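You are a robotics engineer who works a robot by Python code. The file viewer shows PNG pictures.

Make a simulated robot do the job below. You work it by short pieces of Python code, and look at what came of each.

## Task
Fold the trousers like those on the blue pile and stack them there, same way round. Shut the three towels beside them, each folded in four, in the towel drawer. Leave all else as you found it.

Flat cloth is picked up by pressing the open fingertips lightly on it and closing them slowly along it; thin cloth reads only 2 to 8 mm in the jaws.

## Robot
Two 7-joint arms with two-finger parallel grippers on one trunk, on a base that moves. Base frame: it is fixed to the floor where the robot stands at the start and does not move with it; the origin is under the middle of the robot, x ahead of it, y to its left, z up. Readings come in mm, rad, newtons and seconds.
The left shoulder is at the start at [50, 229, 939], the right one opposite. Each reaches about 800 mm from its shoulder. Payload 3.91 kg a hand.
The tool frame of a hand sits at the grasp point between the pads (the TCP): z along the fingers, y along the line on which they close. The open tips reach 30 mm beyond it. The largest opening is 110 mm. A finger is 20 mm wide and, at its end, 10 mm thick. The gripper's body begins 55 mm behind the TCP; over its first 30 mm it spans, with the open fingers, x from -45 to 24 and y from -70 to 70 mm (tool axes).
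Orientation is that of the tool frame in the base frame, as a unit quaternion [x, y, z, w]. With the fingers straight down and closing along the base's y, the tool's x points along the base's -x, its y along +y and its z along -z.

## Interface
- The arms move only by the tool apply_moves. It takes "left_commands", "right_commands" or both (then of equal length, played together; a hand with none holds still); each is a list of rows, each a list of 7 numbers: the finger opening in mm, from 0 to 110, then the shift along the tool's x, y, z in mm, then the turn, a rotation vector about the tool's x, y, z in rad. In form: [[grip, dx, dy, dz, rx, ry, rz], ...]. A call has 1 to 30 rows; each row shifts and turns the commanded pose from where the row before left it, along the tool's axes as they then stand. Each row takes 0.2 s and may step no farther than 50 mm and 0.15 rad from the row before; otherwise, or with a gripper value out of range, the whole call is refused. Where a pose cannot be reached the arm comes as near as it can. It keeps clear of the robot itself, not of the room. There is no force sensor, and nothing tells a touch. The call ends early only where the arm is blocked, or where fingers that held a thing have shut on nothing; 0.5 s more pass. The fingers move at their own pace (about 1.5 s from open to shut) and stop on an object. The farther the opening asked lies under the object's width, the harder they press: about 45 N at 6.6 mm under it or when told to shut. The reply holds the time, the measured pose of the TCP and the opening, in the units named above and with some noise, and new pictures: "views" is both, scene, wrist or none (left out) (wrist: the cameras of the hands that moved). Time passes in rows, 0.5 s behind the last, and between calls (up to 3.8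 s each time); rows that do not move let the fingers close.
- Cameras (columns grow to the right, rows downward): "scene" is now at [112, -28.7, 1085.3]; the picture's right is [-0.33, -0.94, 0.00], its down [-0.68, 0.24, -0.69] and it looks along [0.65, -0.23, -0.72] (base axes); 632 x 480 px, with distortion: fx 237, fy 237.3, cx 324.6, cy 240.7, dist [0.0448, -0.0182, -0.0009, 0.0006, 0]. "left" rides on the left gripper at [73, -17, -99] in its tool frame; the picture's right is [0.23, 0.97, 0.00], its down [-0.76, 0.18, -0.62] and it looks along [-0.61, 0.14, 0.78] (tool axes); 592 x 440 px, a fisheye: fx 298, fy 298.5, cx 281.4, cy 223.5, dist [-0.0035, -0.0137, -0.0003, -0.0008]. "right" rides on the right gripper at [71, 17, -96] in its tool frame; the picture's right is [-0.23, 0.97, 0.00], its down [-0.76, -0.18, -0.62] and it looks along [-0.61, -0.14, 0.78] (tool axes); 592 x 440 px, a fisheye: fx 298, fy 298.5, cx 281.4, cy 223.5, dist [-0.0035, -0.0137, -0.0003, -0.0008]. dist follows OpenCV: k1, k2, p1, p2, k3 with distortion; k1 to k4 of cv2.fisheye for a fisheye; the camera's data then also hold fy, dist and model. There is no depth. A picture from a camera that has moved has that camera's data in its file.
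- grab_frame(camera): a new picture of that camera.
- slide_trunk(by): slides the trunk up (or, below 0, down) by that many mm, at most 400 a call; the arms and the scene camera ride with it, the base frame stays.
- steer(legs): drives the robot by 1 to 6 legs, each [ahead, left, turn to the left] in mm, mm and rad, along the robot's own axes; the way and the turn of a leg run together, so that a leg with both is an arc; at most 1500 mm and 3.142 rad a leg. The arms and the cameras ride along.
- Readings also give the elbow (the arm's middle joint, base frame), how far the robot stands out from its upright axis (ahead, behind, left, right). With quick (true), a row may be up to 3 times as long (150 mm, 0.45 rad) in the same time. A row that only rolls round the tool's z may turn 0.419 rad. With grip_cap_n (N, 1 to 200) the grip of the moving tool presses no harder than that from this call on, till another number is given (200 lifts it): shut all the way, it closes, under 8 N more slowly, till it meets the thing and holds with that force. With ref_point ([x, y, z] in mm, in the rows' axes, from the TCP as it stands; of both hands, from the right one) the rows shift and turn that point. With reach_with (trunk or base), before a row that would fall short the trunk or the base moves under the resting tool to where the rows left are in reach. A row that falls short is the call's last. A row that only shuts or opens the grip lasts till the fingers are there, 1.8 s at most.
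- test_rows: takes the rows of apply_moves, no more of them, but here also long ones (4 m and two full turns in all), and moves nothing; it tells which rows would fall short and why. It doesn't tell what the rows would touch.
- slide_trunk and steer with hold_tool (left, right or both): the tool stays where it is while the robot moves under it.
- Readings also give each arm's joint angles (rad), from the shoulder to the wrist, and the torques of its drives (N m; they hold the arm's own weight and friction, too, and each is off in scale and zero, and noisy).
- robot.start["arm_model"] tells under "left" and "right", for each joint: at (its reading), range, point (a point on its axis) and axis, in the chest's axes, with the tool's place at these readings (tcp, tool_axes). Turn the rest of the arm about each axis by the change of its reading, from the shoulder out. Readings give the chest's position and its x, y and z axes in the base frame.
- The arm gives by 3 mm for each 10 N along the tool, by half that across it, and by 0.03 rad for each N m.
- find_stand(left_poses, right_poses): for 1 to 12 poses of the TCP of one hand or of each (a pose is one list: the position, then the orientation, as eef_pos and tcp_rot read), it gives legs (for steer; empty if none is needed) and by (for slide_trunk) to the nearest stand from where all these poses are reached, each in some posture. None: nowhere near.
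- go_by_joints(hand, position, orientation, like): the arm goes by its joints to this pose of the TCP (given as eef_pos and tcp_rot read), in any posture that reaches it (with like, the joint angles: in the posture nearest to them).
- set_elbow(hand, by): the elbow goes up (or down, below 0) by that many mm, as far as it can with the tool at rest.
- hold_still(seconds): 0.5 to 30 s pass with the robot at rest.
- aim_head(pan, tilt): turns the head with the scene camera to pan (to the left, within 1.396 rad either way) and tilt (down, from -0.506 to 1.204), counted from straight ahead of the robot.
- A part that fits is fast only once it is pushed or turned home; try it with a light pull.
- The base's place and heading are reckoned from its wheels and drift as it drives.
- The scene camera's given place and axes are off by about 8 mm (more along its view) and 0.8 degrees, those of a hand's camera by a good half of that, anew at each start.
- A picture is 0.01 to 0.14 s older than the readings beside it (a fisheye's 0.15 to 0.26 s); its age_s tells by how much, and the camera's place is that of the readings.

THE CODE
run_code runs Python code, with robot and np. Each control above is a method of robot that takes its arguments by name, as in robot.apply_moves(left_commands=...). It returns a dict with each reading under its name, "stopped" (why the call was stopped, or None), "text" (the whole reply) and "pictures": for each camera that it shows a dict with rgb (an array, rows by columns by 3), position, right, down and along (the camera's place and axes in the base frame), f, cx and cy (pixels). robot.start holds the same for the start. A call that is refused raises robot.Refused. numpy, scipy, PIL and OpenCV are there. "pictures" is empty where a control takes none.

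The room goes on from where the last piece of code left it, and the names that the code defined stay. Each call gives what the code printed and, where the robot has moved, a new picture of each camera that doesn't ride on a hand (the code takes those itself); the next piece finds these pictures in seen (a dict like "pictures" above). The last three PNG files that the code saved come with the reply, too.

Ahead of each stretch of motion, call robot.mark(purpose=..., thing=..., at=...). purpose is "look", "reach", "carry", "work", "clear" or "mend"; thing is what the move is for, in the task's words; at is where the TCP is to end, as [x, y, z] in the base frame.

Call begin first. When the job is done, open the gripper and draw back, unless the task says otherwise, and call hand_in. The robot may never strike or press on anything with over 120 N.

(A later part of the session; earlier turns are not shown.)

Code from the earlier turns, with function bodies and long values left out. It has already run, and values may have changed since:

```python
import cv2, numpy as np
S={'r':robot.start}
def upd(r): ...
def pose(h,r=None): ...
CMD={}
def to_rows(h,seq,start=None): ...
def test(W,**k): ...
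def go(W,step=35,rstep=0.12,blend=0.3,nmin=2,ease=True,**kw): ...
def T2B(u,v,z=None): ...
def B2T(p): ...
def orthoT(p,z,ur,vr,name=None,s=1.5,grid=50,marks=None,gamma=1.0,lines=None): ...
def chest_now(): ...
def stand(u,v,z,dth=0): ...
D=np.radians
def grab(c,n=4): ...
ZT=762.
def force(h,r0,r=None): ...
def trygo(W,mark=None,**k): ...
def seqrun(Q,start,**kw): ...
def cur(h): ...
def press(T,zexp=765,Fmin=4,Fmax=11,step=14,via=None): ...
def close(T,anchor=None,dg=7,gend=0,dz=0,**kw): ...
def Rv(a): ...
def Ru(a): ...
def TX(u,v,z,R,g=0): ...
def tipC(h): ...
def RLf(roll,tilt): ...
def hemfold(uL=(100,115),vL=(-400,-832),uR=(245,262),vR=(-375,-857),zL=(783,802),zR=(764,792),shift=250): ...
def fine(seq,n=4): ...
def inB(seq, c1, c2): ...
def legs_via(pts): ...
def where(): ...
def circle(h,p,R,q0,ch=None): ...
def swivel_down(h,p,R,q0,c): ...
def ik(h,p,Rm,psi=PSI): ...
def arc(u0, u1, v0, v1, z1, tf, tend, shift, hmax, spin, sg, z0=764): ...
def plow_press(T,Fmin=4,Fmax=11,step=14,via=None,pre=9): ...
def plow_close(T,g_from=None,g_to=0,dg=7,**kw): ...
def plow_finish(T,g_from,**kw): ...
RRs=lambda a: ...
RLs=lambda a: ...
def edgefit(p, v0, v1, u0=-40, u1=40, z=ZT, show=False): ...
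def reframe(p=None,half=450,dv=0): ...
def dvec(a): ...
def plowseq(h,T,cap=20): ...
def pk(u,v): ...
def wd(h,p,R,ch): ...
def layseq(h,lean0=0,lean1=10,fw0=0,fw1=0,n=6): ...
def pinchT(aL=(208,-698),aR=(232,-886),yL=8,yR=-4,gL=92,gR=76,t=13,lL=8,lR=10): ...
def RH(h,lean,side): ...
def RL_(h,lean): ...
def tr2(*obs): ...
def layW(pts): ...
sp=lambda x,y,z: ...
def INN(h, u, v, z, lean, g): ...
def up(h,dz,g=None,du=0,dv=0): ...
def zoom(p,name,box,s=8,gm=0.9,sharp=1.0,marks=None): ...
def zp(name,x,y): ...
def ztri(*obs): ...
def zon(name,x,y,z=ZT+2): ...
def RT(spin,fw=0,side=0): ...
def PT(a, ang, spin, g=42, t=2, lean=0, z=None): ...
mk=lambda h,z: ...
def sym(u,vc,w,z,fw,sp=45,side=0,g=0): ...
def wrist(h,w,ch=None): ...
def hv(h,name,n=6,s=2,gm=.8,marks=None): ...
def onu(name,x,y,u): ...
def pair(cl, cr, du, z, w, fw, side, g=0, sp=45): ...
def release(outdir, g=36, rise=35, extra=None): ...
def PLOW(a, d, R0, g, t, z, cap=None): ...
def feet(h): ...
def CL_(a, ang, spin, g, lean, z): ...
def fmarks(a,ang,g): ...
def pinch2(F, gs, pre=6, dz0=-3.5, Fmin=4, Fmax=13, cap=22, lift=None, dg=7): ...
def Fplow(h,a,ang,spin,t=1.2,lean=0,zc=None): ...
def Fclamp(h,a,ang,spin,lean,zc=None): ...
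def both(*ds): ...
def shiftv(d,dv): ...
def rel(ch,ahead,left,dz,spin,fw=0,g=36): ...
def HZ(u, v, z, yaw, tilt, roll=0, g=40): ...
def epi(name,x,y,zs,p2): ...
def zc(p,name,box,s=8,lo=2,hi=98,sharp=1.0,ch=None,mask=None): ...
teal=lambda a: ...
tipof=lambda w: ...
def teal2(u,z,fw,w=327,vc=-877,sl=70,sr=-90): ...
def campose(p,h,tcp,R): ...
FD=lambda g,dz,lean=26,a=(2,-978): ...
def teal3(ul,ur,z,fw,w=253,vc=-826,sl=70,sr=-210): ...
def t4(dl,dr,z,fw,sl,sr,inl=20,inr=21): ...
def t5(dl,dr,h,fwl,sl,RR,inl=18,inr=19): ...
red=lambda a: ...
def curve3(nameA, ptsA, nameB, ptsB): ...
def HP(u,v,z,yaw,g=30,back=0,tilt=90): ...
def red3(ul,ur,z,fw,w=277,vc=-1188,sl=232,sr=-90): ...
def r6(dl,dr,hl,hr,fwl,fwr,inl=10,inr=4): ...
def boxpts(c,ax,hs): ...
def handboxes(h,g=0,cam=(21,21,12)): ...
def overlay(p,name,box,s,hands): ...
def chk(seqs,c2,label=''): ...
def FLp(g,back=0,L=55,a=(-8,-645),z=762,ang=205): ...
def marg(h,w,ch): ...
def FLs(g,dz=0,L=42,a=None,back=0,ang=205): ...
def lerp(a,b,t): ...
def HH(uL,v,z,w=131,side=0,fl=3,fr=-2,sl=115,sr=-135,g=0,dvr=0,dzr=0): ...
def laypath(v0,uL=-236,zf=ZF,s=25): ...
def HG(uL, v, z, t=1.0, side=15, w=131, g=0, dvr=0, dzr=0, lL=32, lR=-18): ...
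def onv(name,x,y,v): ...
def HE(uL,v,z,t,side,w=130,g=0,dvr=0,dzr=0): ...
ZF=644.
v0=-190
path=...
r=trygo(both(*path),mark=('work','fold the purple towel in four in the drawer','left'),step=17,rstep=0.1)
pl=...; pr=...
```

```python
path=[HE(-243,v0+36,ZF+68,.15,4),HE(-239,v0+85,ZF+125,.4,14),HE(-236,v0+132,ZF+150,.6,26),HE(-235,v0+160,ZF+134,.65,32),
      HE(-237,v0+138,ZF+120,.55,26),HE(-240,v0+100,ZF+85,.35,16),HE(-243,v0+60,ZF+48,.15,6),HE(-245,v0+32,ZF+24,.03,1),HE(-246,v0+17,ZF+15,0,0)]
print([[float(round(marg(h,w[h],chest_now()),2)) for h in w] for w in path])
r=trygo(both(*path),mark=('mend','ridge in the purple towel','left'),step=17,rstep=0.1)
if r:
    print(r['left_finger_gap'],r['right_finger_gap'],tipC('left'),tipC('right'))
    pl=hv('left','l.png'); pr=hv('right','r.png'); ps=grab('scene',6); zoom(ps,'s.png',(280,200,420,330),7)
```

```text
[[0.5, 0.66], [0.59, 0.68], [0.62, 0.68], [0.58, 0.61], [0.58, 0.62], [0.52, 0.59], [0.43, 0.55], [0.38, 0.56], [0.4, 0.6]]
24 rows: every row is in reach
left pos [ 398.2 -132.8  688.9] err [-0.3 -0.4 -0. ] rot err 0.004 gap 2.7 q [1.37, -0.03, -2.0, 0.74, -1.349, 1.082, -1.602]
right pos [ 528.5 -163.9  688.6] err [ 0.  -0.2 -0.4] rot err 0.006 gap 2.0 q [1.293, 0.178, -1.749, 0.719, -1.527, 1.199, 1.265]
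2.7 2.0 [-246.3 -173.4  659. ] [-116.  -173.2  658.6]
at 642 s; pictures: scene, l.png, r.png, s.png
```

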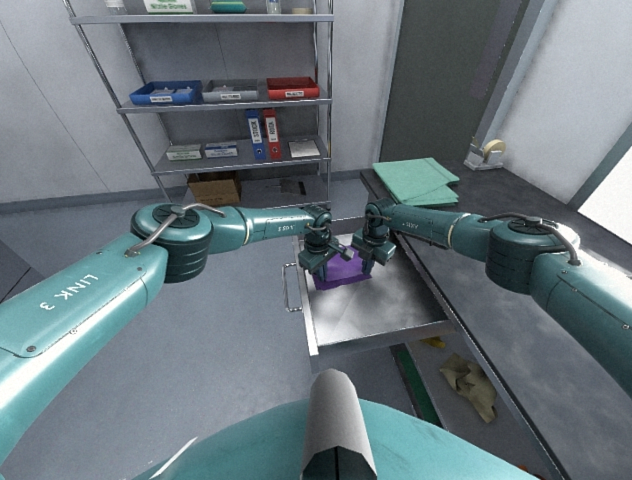

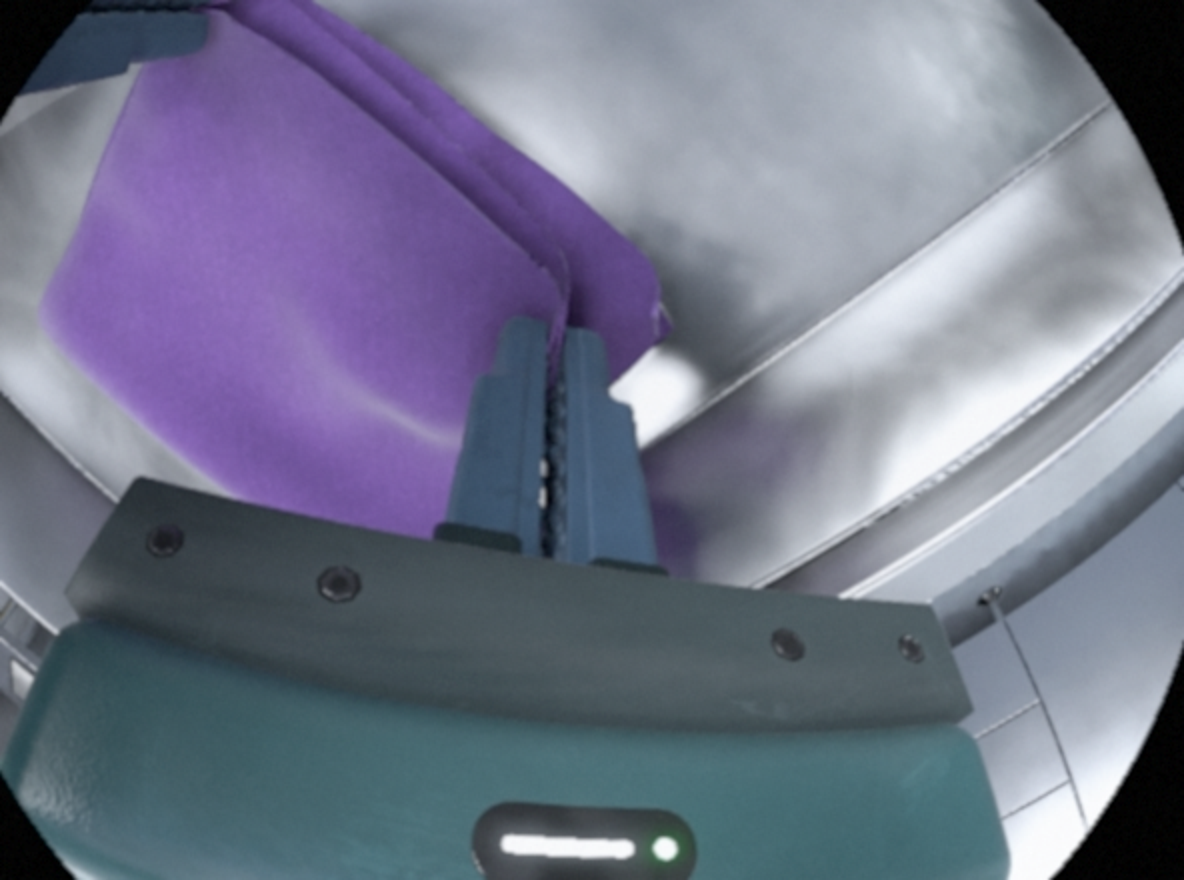

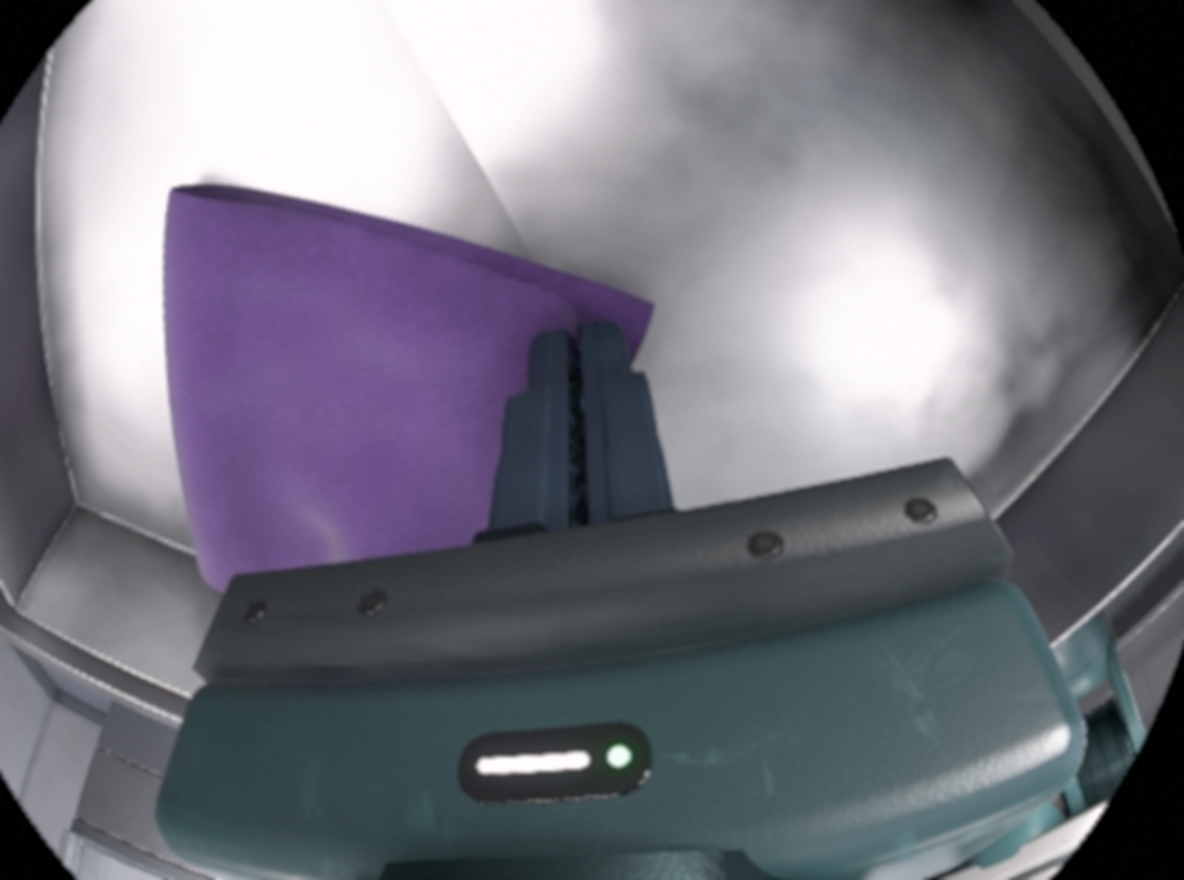

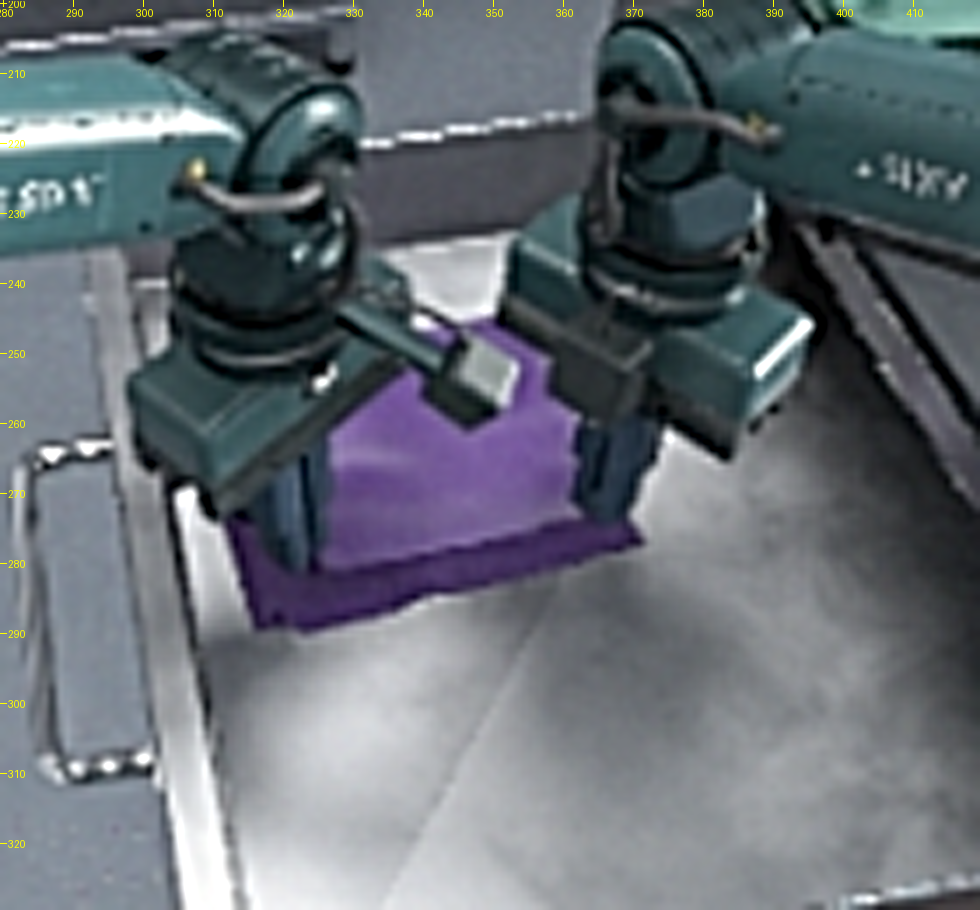

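```python
print('fold R',ztri(('l.png',40,312),('r.png',170,190)))
print('fold L',zon('r.png',205,580,656))
print('bottom corner R',ztri(('s.png',647,543),('r.png',654,305)))
print('bottom corner L',ztri(('s.png',303,632),('l.png',660,280)),ztri(('s.png',256,630),('l.png',672,328)))
print('top end edge',[zon('l.png',x,y,656) for x,y in ((560,262),(480,205),(330,85),(225,12))])
print('bottom end edge',[zon('l.png',x,y,646) for x,y in ((630,240),(550,170),(450,95),(320,3))])
```

```text
fold R (array([-107. ,  -54.6,  654.6]), [[-1.3, 3.8], [4.7, -2.0]])
fold L [-288.7  -64.2  656. ]
bottom corner R (array([ -97.2, -188.1,  647. ]), [[-0.4, -0.2], [2.3, -1.2]])
bottom corner L (array([-250.8, -206.3,  648.3]), [[0.2, 0.1], [0.1, 1.4]]) (array([-267.9, -197.8,  640.8]), [[0.7, 0.6], [-0.2, 4.4]])
top end edge [array([-228.8, -193.1,  656. ]), array([-206.2, -189.2,  656. ]), array([-159.7, -186. ,  656. ]), array([-122.4, -182.9,  656. ])]
bottom end edge [array([-237.9, -207.5,  646. ]), array([-211.8, -204.9,  646. ]), array([-181.7, -201. ,  646. ]), array([-139., -197.,  646.])]
at 642 s; pictures: none, as the robot has not moved
```

```python
w=HE(-243,-186,ZF+10,0,0,w=131,dvr=8)
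r=trygo(both(w),mark=('work','fold the purple towel in four in the drawer','left'),step=10)
print(tipC('left'),tipC('right'))
def letgo(outdir,g=22,brush=8,rise=70,g2=30):
    W={}
    for h,a in outdir.items():
        p,R=cur(h); d=np.r_[T2B(*dvec(a))-T2B(0,0),0]
        W[h]=[(p+d*(g/4),R,g/2),(p+d*(g/2-1)+[0,0,1],R,g),(p+d*(g/2+2)+[0,0,2],R,g),(p+d*(g/2+brush)+[0,0,9],R,g),(p+d*(g/2+brush+2)+[0,0,26],R,g),(p+d*(g/2+brush)+[0,0,(26+rise)/2],R,g),(p+d*(g/2+2)+[0,0,rise],R,g2)]
    return W
Q=letgo({'left':213,'right':-53})
print(robot.test_rows(**{h+'_commands':to_rows(h,q) for h,q in Q.items()})['text'])
robot.mark(purpose='clear',thing='purple towel',at=[float(x) for x in Q['left'][-1][0]])
r=seqrun(Q,{h:cur(h) for h in Q})
print(tipC('left'),tipC('right'),r['left_finger_gap'],r['right_finger_gap'])
pl=hv('left','l.png'); pr=hv('right','r.png'); ps=grab('scene',6); zoom(ps,'s.png',(280,200,420,330),7)
```

```text
3 rows: every row is in reach
left pos [ 398.4 -145.4  684.4] err [0.  0.4 0.5] rot err 0.005 gap 2.7 q [1.375, -0.017, -2.016, 0.81, -1.368, 1.059, -1.543]
right pos [ 530.6 -169.4  684.1] err [-0.6  0.1  0.1] rot err 0.006 gap 2.0 q [1.286, 0.201, -1.752, 0.75, -1.532, 1.187, 1.274]
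[-243.1 -185.5  654.5] [-112.7 -178.1  654.1]
every row is in reach
[-255.  -193.4  724.6] [-103.6 -188.3  723.6] 29.6 30.0
at 645 s; pictures: scene, l.png, r.png, s.png
```

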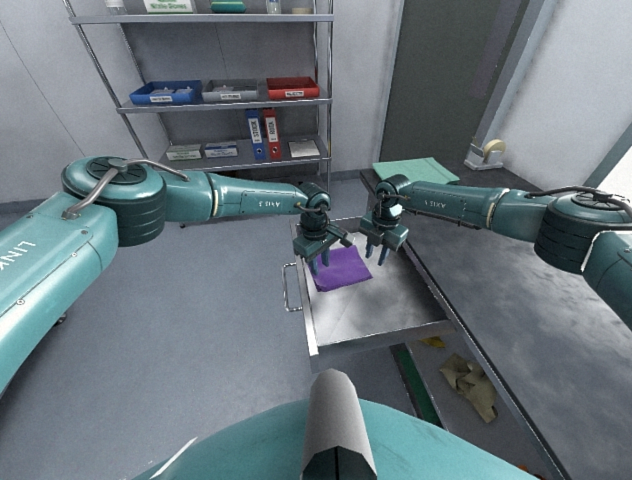

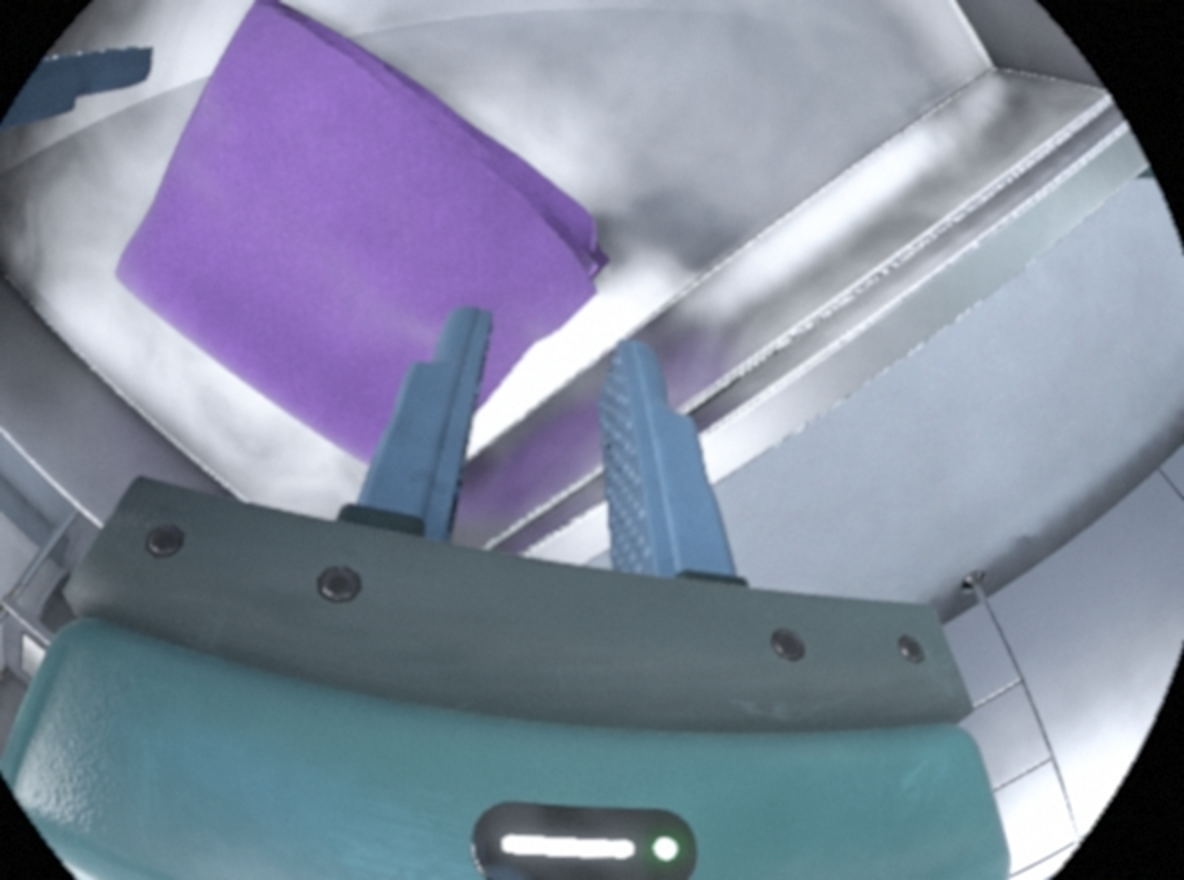

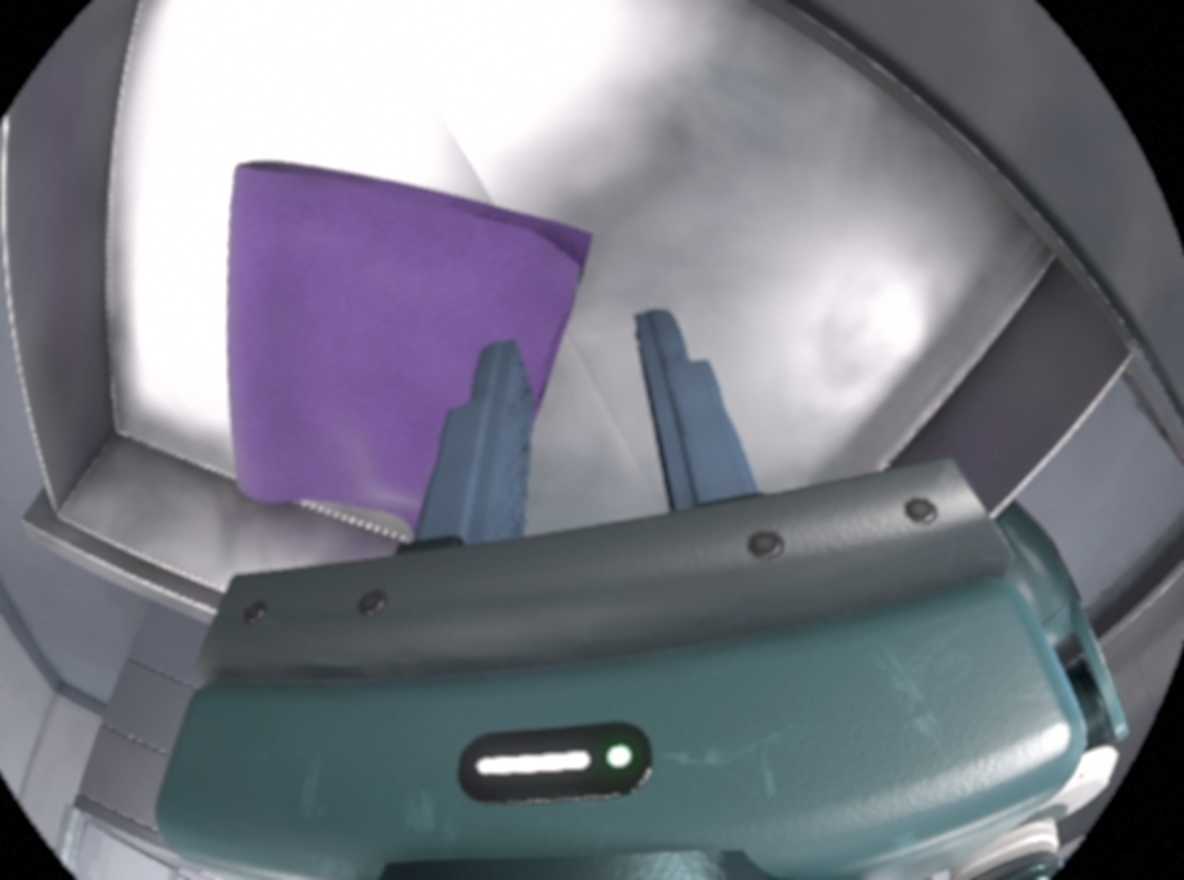

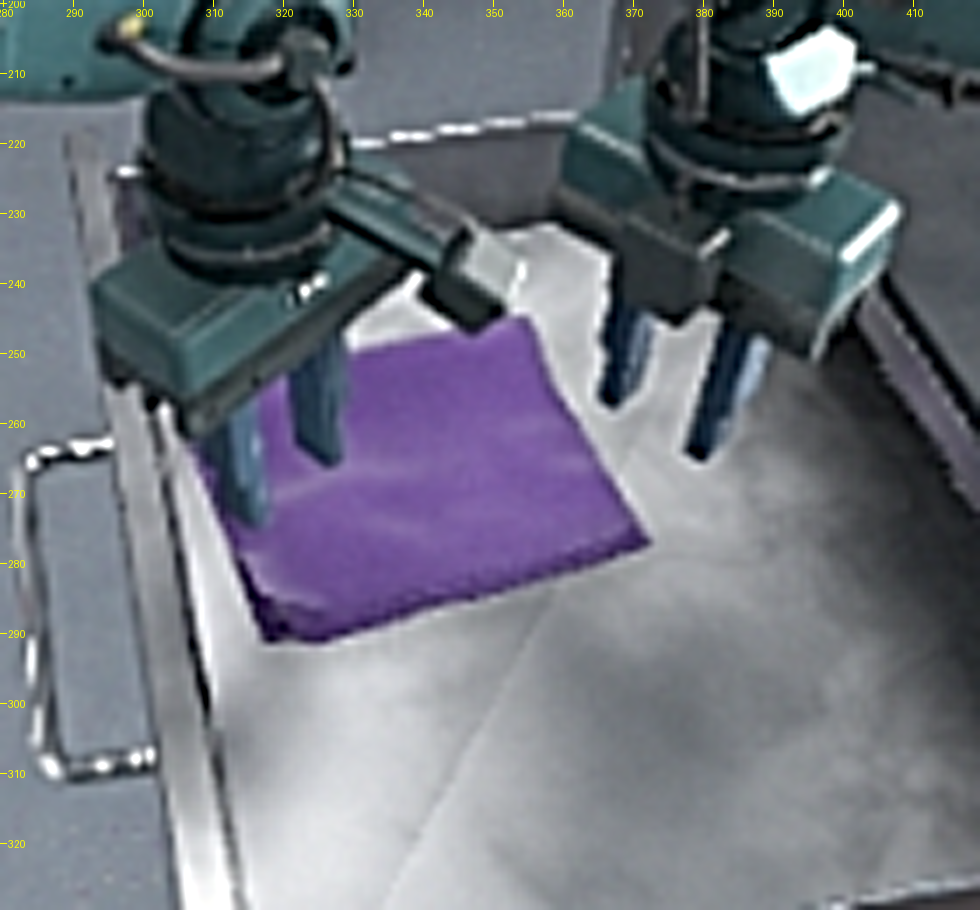

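```python
print([zon('l.png',x,y,648) for x,y in ((262,0),(595,222),(608,260),(595,292),(530,347),(116,272),(365,460))])
print([zon('r.png',x,y,650) for x,y in ((592,235),(236,166),(243,493),(578,262))])
zc(pl,'a.png',(230,70,320,190),8); orthoT(pl,650,(-320,-40),(-260,30),'b.png',s=3)
```

```text
[array([ -98. , -191.1,  648. ]), array([-248.9, -213.3,  648. ]), array([-262.7, -207.3,  648. ]), array([-268.9, -195.5,  648. ]), array([-269.1, -161.7,  648. ]), array([-104.2,  -50.7,  648. ]), array([-257.5,  -65.2,  648. ])]
[array([ -94.9, -189.4,  650. ]), array([-114. ,  -51.7,  650. ]), array([-294.9,  -71.1,  650. ]), array([-106.8, -189.2,  650. ])]
at 645 s; pictures: a.png, b.png
```

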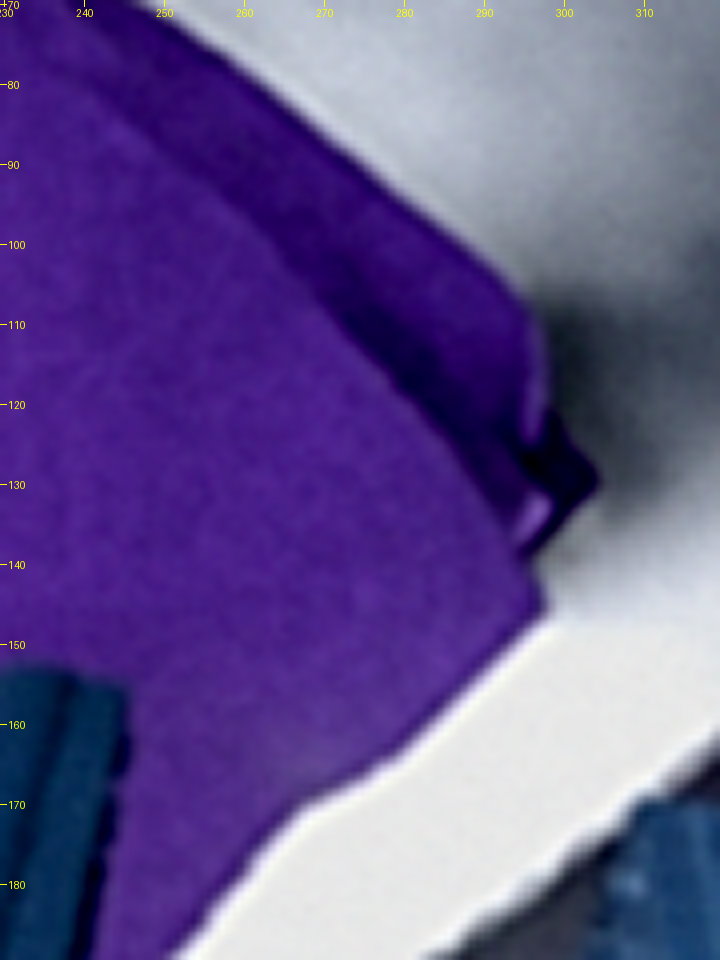

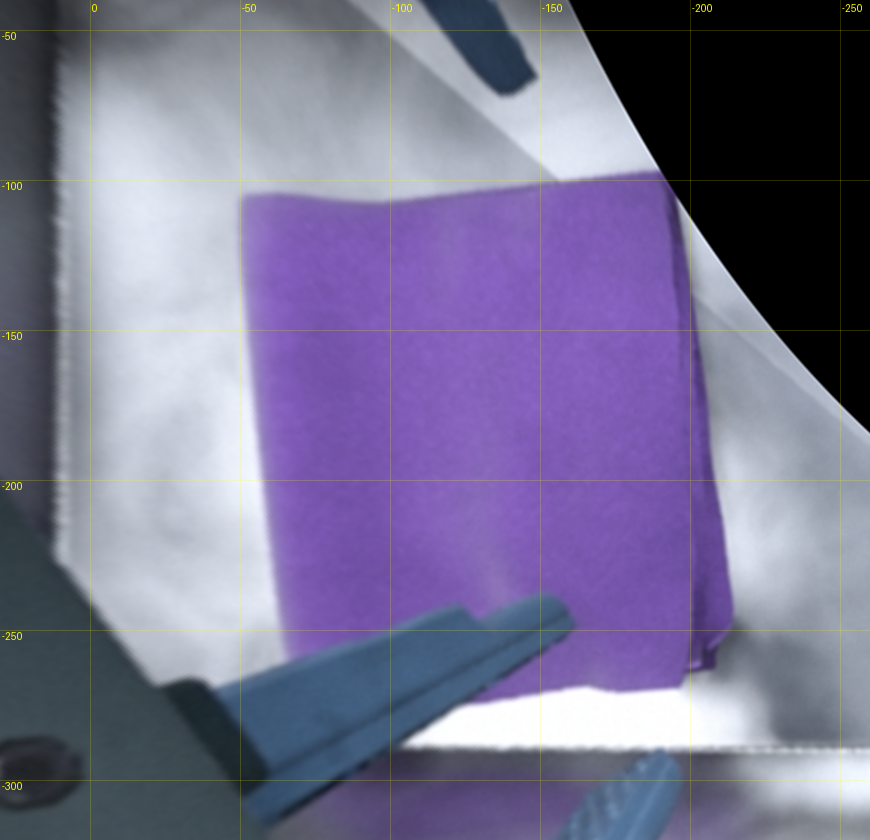

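```python
cP=stand(-345,-1290,1070,D(50)); c1=chest_now()
FLp=Fplow('left',(24,-988),215,125,t=2.4); FRp=Fplow('right',(176,-982),-45,-135,t=2.4)
pre={'left':inB([FLp(42,80)],c1,cP)[0],'right':inB([FRp(42,80)],c1,cP)[0]}
print({h:B2T(tipof(w)).round() for h,w in pre.items()},[marg('left',FLp(42,0),cP),marg('right',FRp(42,0),cP)])
mid={h:up(h,75,36,du=(15 if h=='left' else 5),dv=-15) for h in pre}
r=trygo(both(mid,pre),mark=('reach','teal towel','left'),step=40,rstep=0.13)
if r:
    robot.mark(purpose='reach',thing='teal towel',at=[float(x) for x in FLp(42,80)[0]])
    r=upd(robot.steer(legs=legs_via([(-352,-1010,64),(-345,-1290,50)]))); print(r['stopped'],where())
    for h in ('left','right'): CMD[h]=pose(h)
    print(tipC('left'),tipC('right'))
    pl=hv('left','l.png'); pr=hv('right','r.png'); ps=grab('scene',6); zoom(ps,'s.png',(200,130,480,380),4)
    print(edgefit(ps,-1600,0))
```

```text
{'left': array([-181., -305.,  843.]), 'right': array([ -21., -214.,  845.])} [np.float64(0.39158114413814765), np.float64(0.714968699509396)]
8 rows: every row is in reach
left pos [ 432.2 -277.   873.3] err [-0.2  0.3  0.1] rot err 0.007 gap 41.7 q [1.868, -0.061, -1.967, 1.368, -1.216, 1.232, -0.513]
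right pos [ 611.7 -226.4  874.8] err [ 0.6 -0.2  0.1] rot err 0.003 gap 42.9 q [1.639, 0.602, -1.705, 1.237, -1.459, 1.478, 0.71]
None [ -343.9 -1278.6    49.9  1069.1]
[   8.7 -984.7  843.4] [ 193.3 -982.   844.8]
(np.float64(-0.2812500000000001), np.float64(-587.2), np.float64(0.0011029357473012686), 80, 200)
at 652 s; pictures: scene, l.png, r.png, s.png
```

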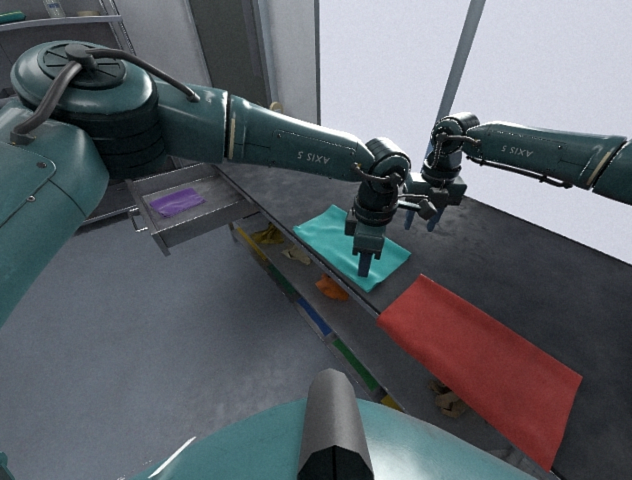

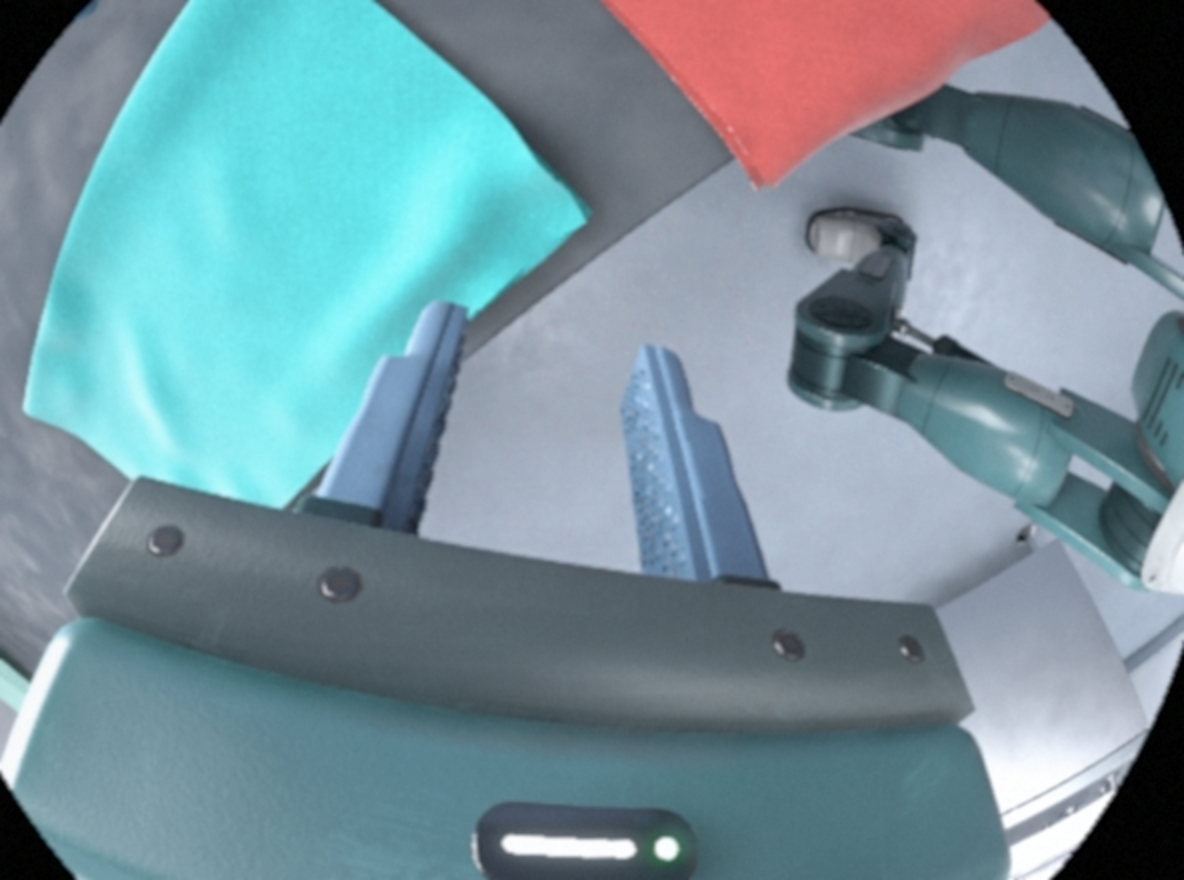

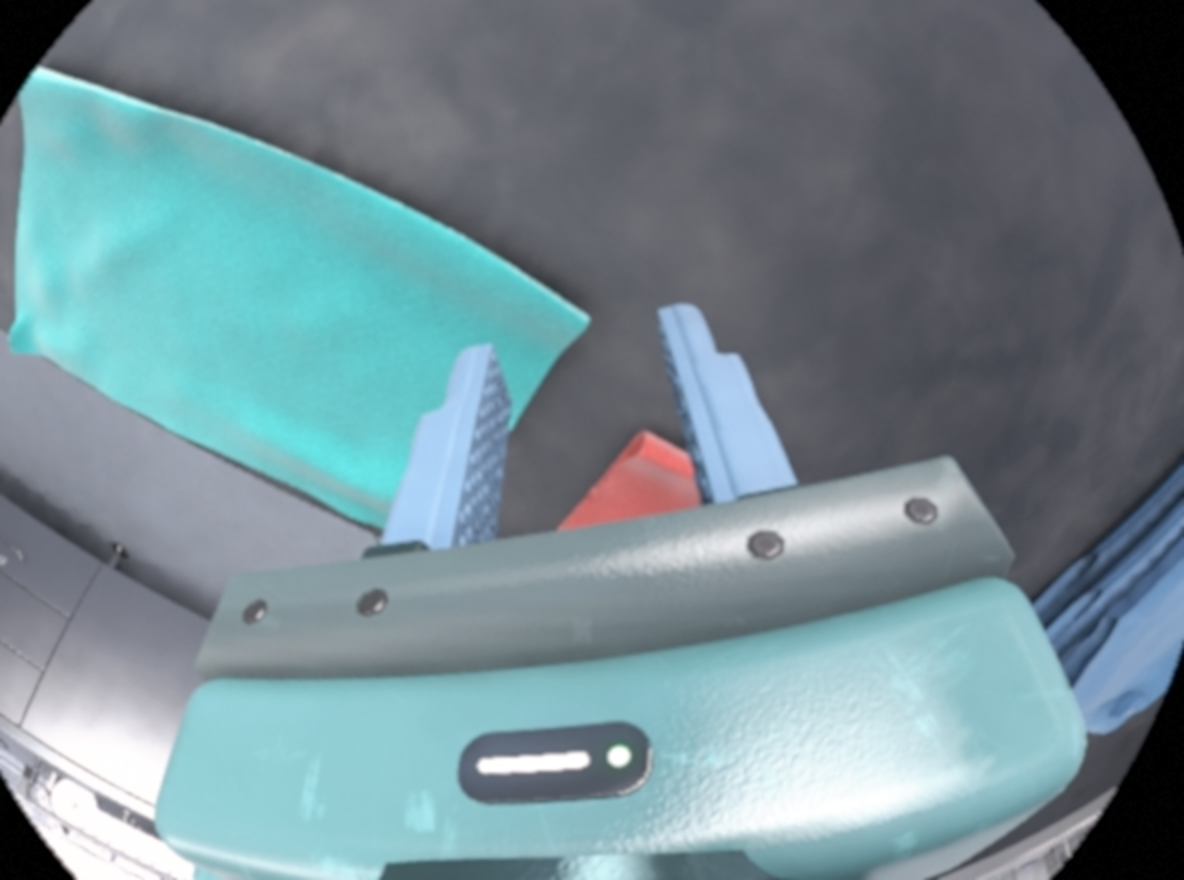

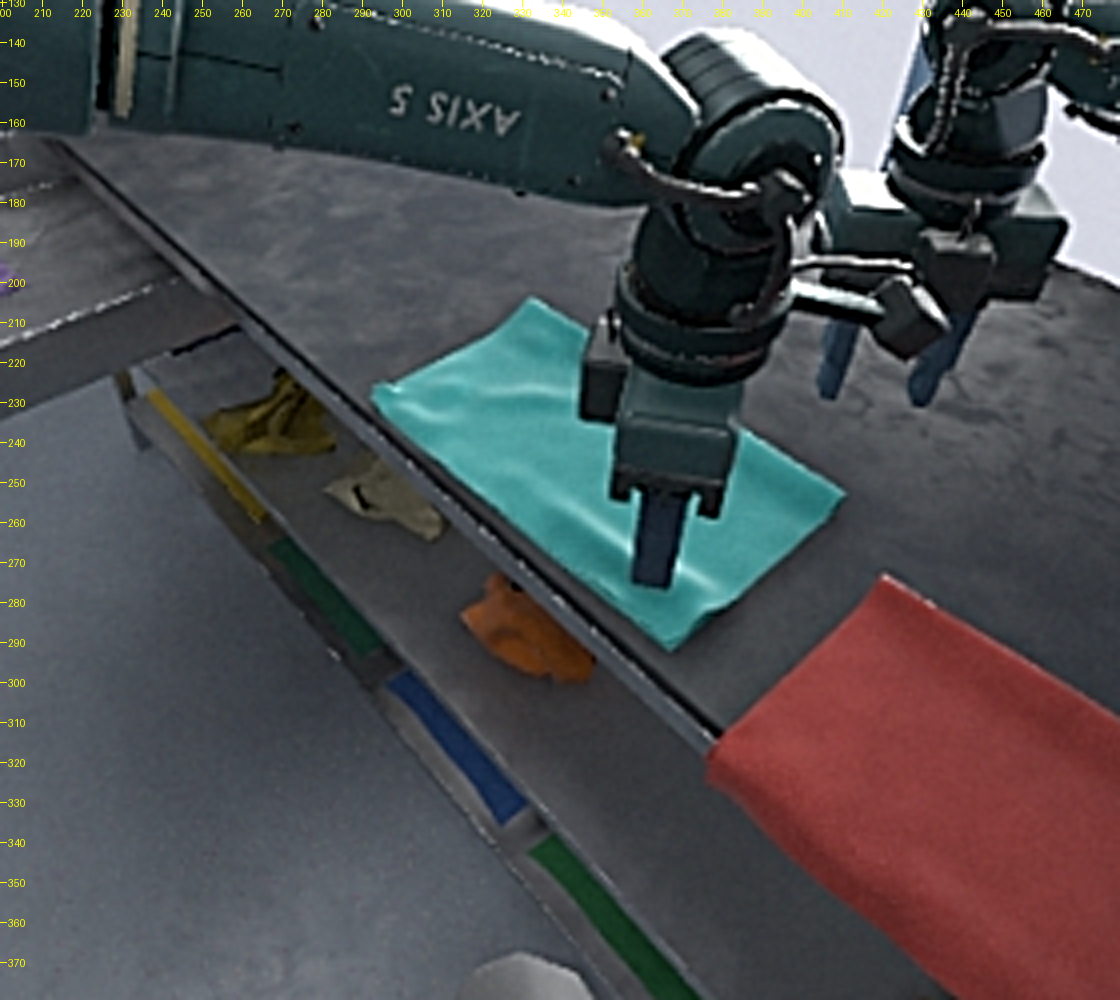

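```python
print('corner',ztri(('l.png',592,212),('s.png',671,651)),zon('l.png',592,212,763.5),zon('l.png',587,223,765))
print('edges',[zon('l.png',x,y,765) for x,y in ((560,180),(520,135),(480,90),(540,262),(490,303))])
print('table edge',zon('l.png',735,157,ZT),zon('l.png',470,355,ZT))
print('fold end',ztri(('r.png',591,320),('s.png',846,494)),zon('r.png',591,320,770))
print('red corner',zon('l.png',757,188,758),'red fold',ztri(('r.png',645,431),('s.png',885,575)))
zc(pl,'a.png',(240,60,320,150),11)
```

```text
corner (array([   14.4, -1002.1,   763.8]), [[-1.7, 2.5], [0.8, 0.6]]) [   15.1 -1004.2   763.5] [   13.3 -1000.5   765. ]
edges [array([   31.5, -1003.6,   765. ]), array([   52.6, -1004. ,   765. ]), array([   73.7, -1004.9,   765. ]), array([  12.8, -977.7,  765. ]), array([  12.8, -952.2,  765. ])]
table edge [ 2.0000e-01 -1.0569e+03  7.6200e+02] [ 9.000e-01 -9.285e+02  7.620e+02]
fold end (array([ 178.1, -995.7,  780.1]), [[-0.1, -0.0], [0.0, -0.0]]) [ 174.  -998.5  770. ]
red corner [  -15.3 -1057.3   758. ] red fold (array([  144.4, -1046.8,   773.9]), [[1.3, 0.2], [-0.5, -0.1]])
at 652 s; pictures: a.png
```

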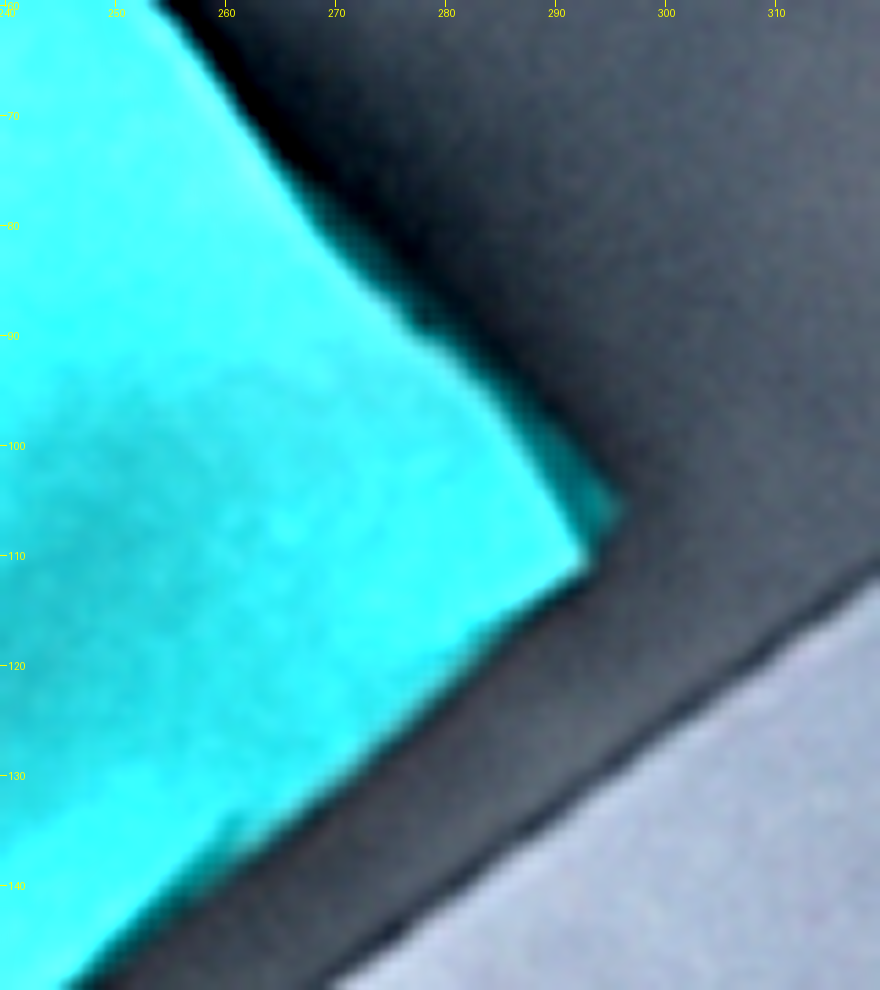

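```python
aL=(31,-990.5); aR=(164,-982)
FLp=Fplow('left',aL,217,127,t=2.4); FRp=Fplow('right',aR,-45,-135,t=2.4)
test({'left':[FLp(36,6),FLp(36,-3.5),FLp(14,-3.5),FLp(0,-3.5)],'right':[FRp(38,6),FRp(38,-3.5),FRp(14,-3.5),FRp(0,-3.5)]})
r0=trygo({'left':[FLp(36,35),FLp(36,6)],'right':[FRp(38,35),FRp(38,6)]},mark=('reach','teal towel','left'),step=25)
pl=hv('left','l.png',marks=fmarks(aL,217,36)); pr=hv('right','r.png')
```

```text
5 rows: every row is in reach
5 rows: every row is in reach
left pos [  459.9 -1000.3   799.5] err [-0.7 -0.1 -0.1] rot err 0.006 gap 35.9 q [1.731, -0.138, -2.049, 1.312, -1.302, 1.122, -0.443]
right pos [  620.2 -1032.1   801.3] err [0.1 0.6 0.2] rot err 0.004 gap 38.2 q [1.518, 0.637, -1.74, 1.325, -1.531, 1.339, 0.768]
at 654 s; pictures: scene, l.png, r.png
```

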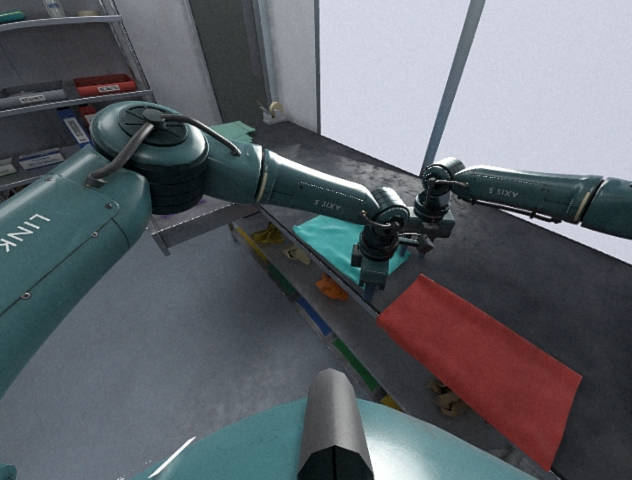

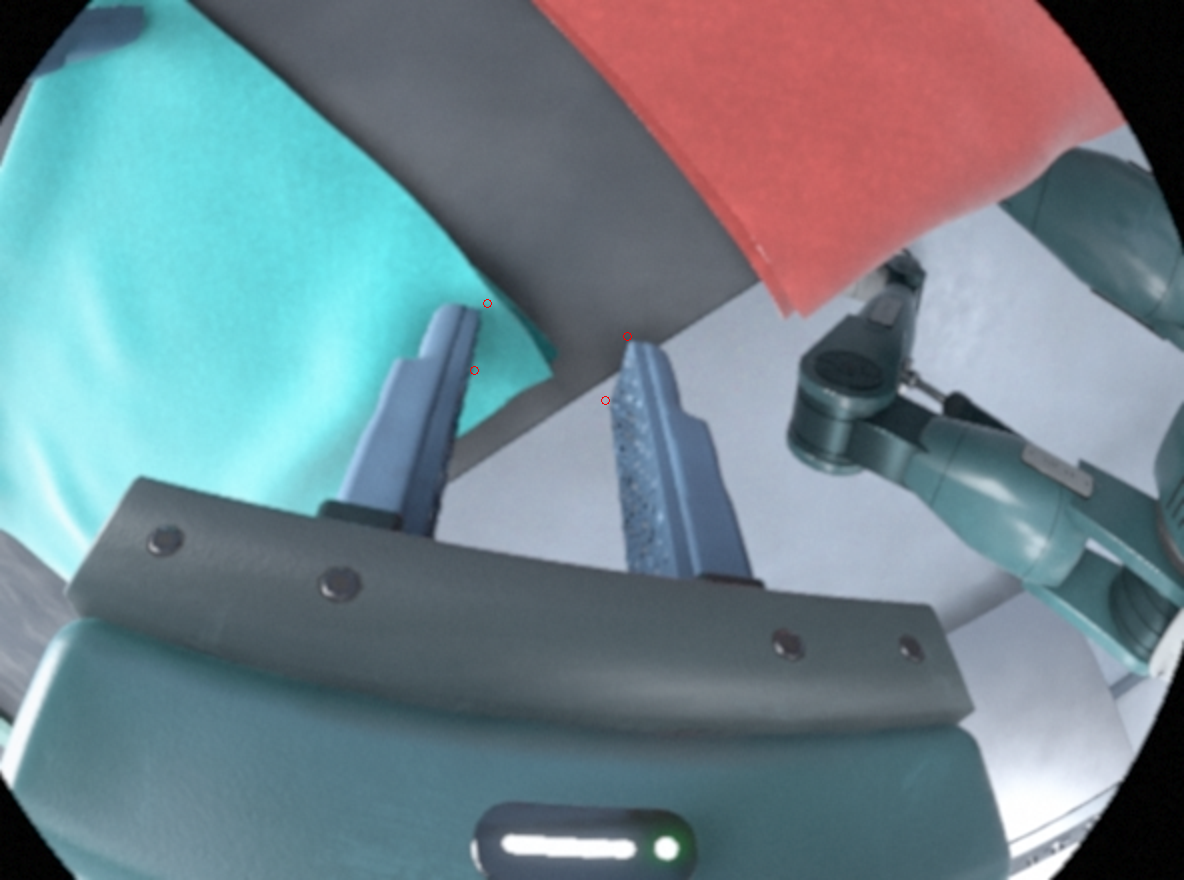

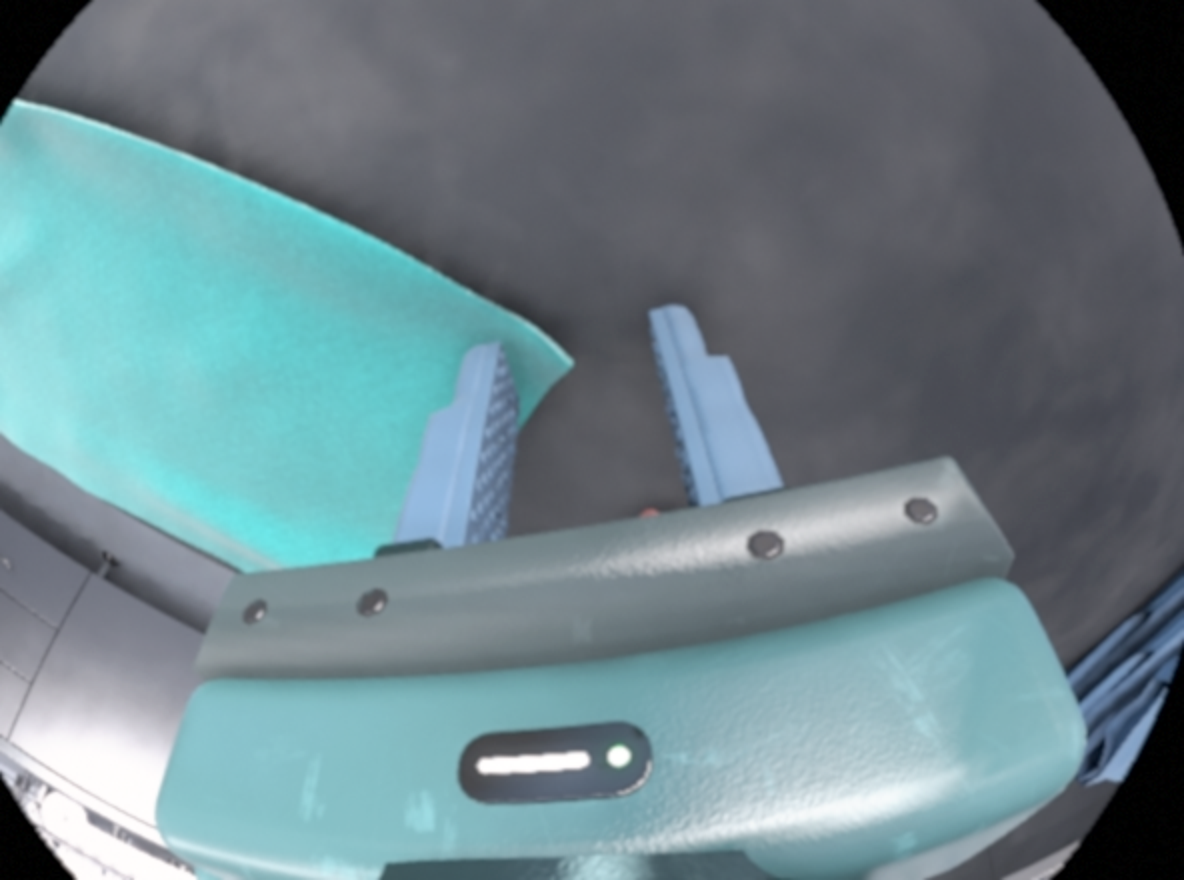

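```python
r0=S['r']
go({'left':[FLp(34,-4)],'right':[FRp(36,-3.5)]},nmin=2,ease=False,verbose=False)
for h in ('left','right'): print(h,np.round(pose(h)[0]-CMD[h][0],1),force(h,r0))
dzL=-4 if force('left',r0)[2]>=4.5 else -6; dzR=-3.5 if force('right',r0)[2]>=3.5 else -5.5
QL=[FLp(g,dzL) for g in (29,23,17,11)]; QR=[FRp(g,dzR) for g in (30,24,18,11)]
r=seqrun({'left':QL,'right':QR},{h:cur(h) for h in ('left','right')},grip_cap_n=22)
for h in ('left','right'): print(h,np.round(pose(h)[0]-CMD[h][0],1),force(h,r0),r[h+'_finger_gap'])
pl=hv('left','l.png'); pr=hv('right','r.png'); zoom(pl,'a.png',(235,125,325,215),10)
```

```text
left [-0.4 -0.1  3.7] [-0.5  1.3  8.4]
right [0.1 0.5 4.4] [-1.2 -1.6  7.9]
left [-0.3  0.   3.8] [-1.7  2.7 10.6] 10.1
right [0.3 0.7 4.4] [-1.2 -1.7  6.9] 10.9
at 656 s; pictures: scene, l.png, r.png, a.png
```

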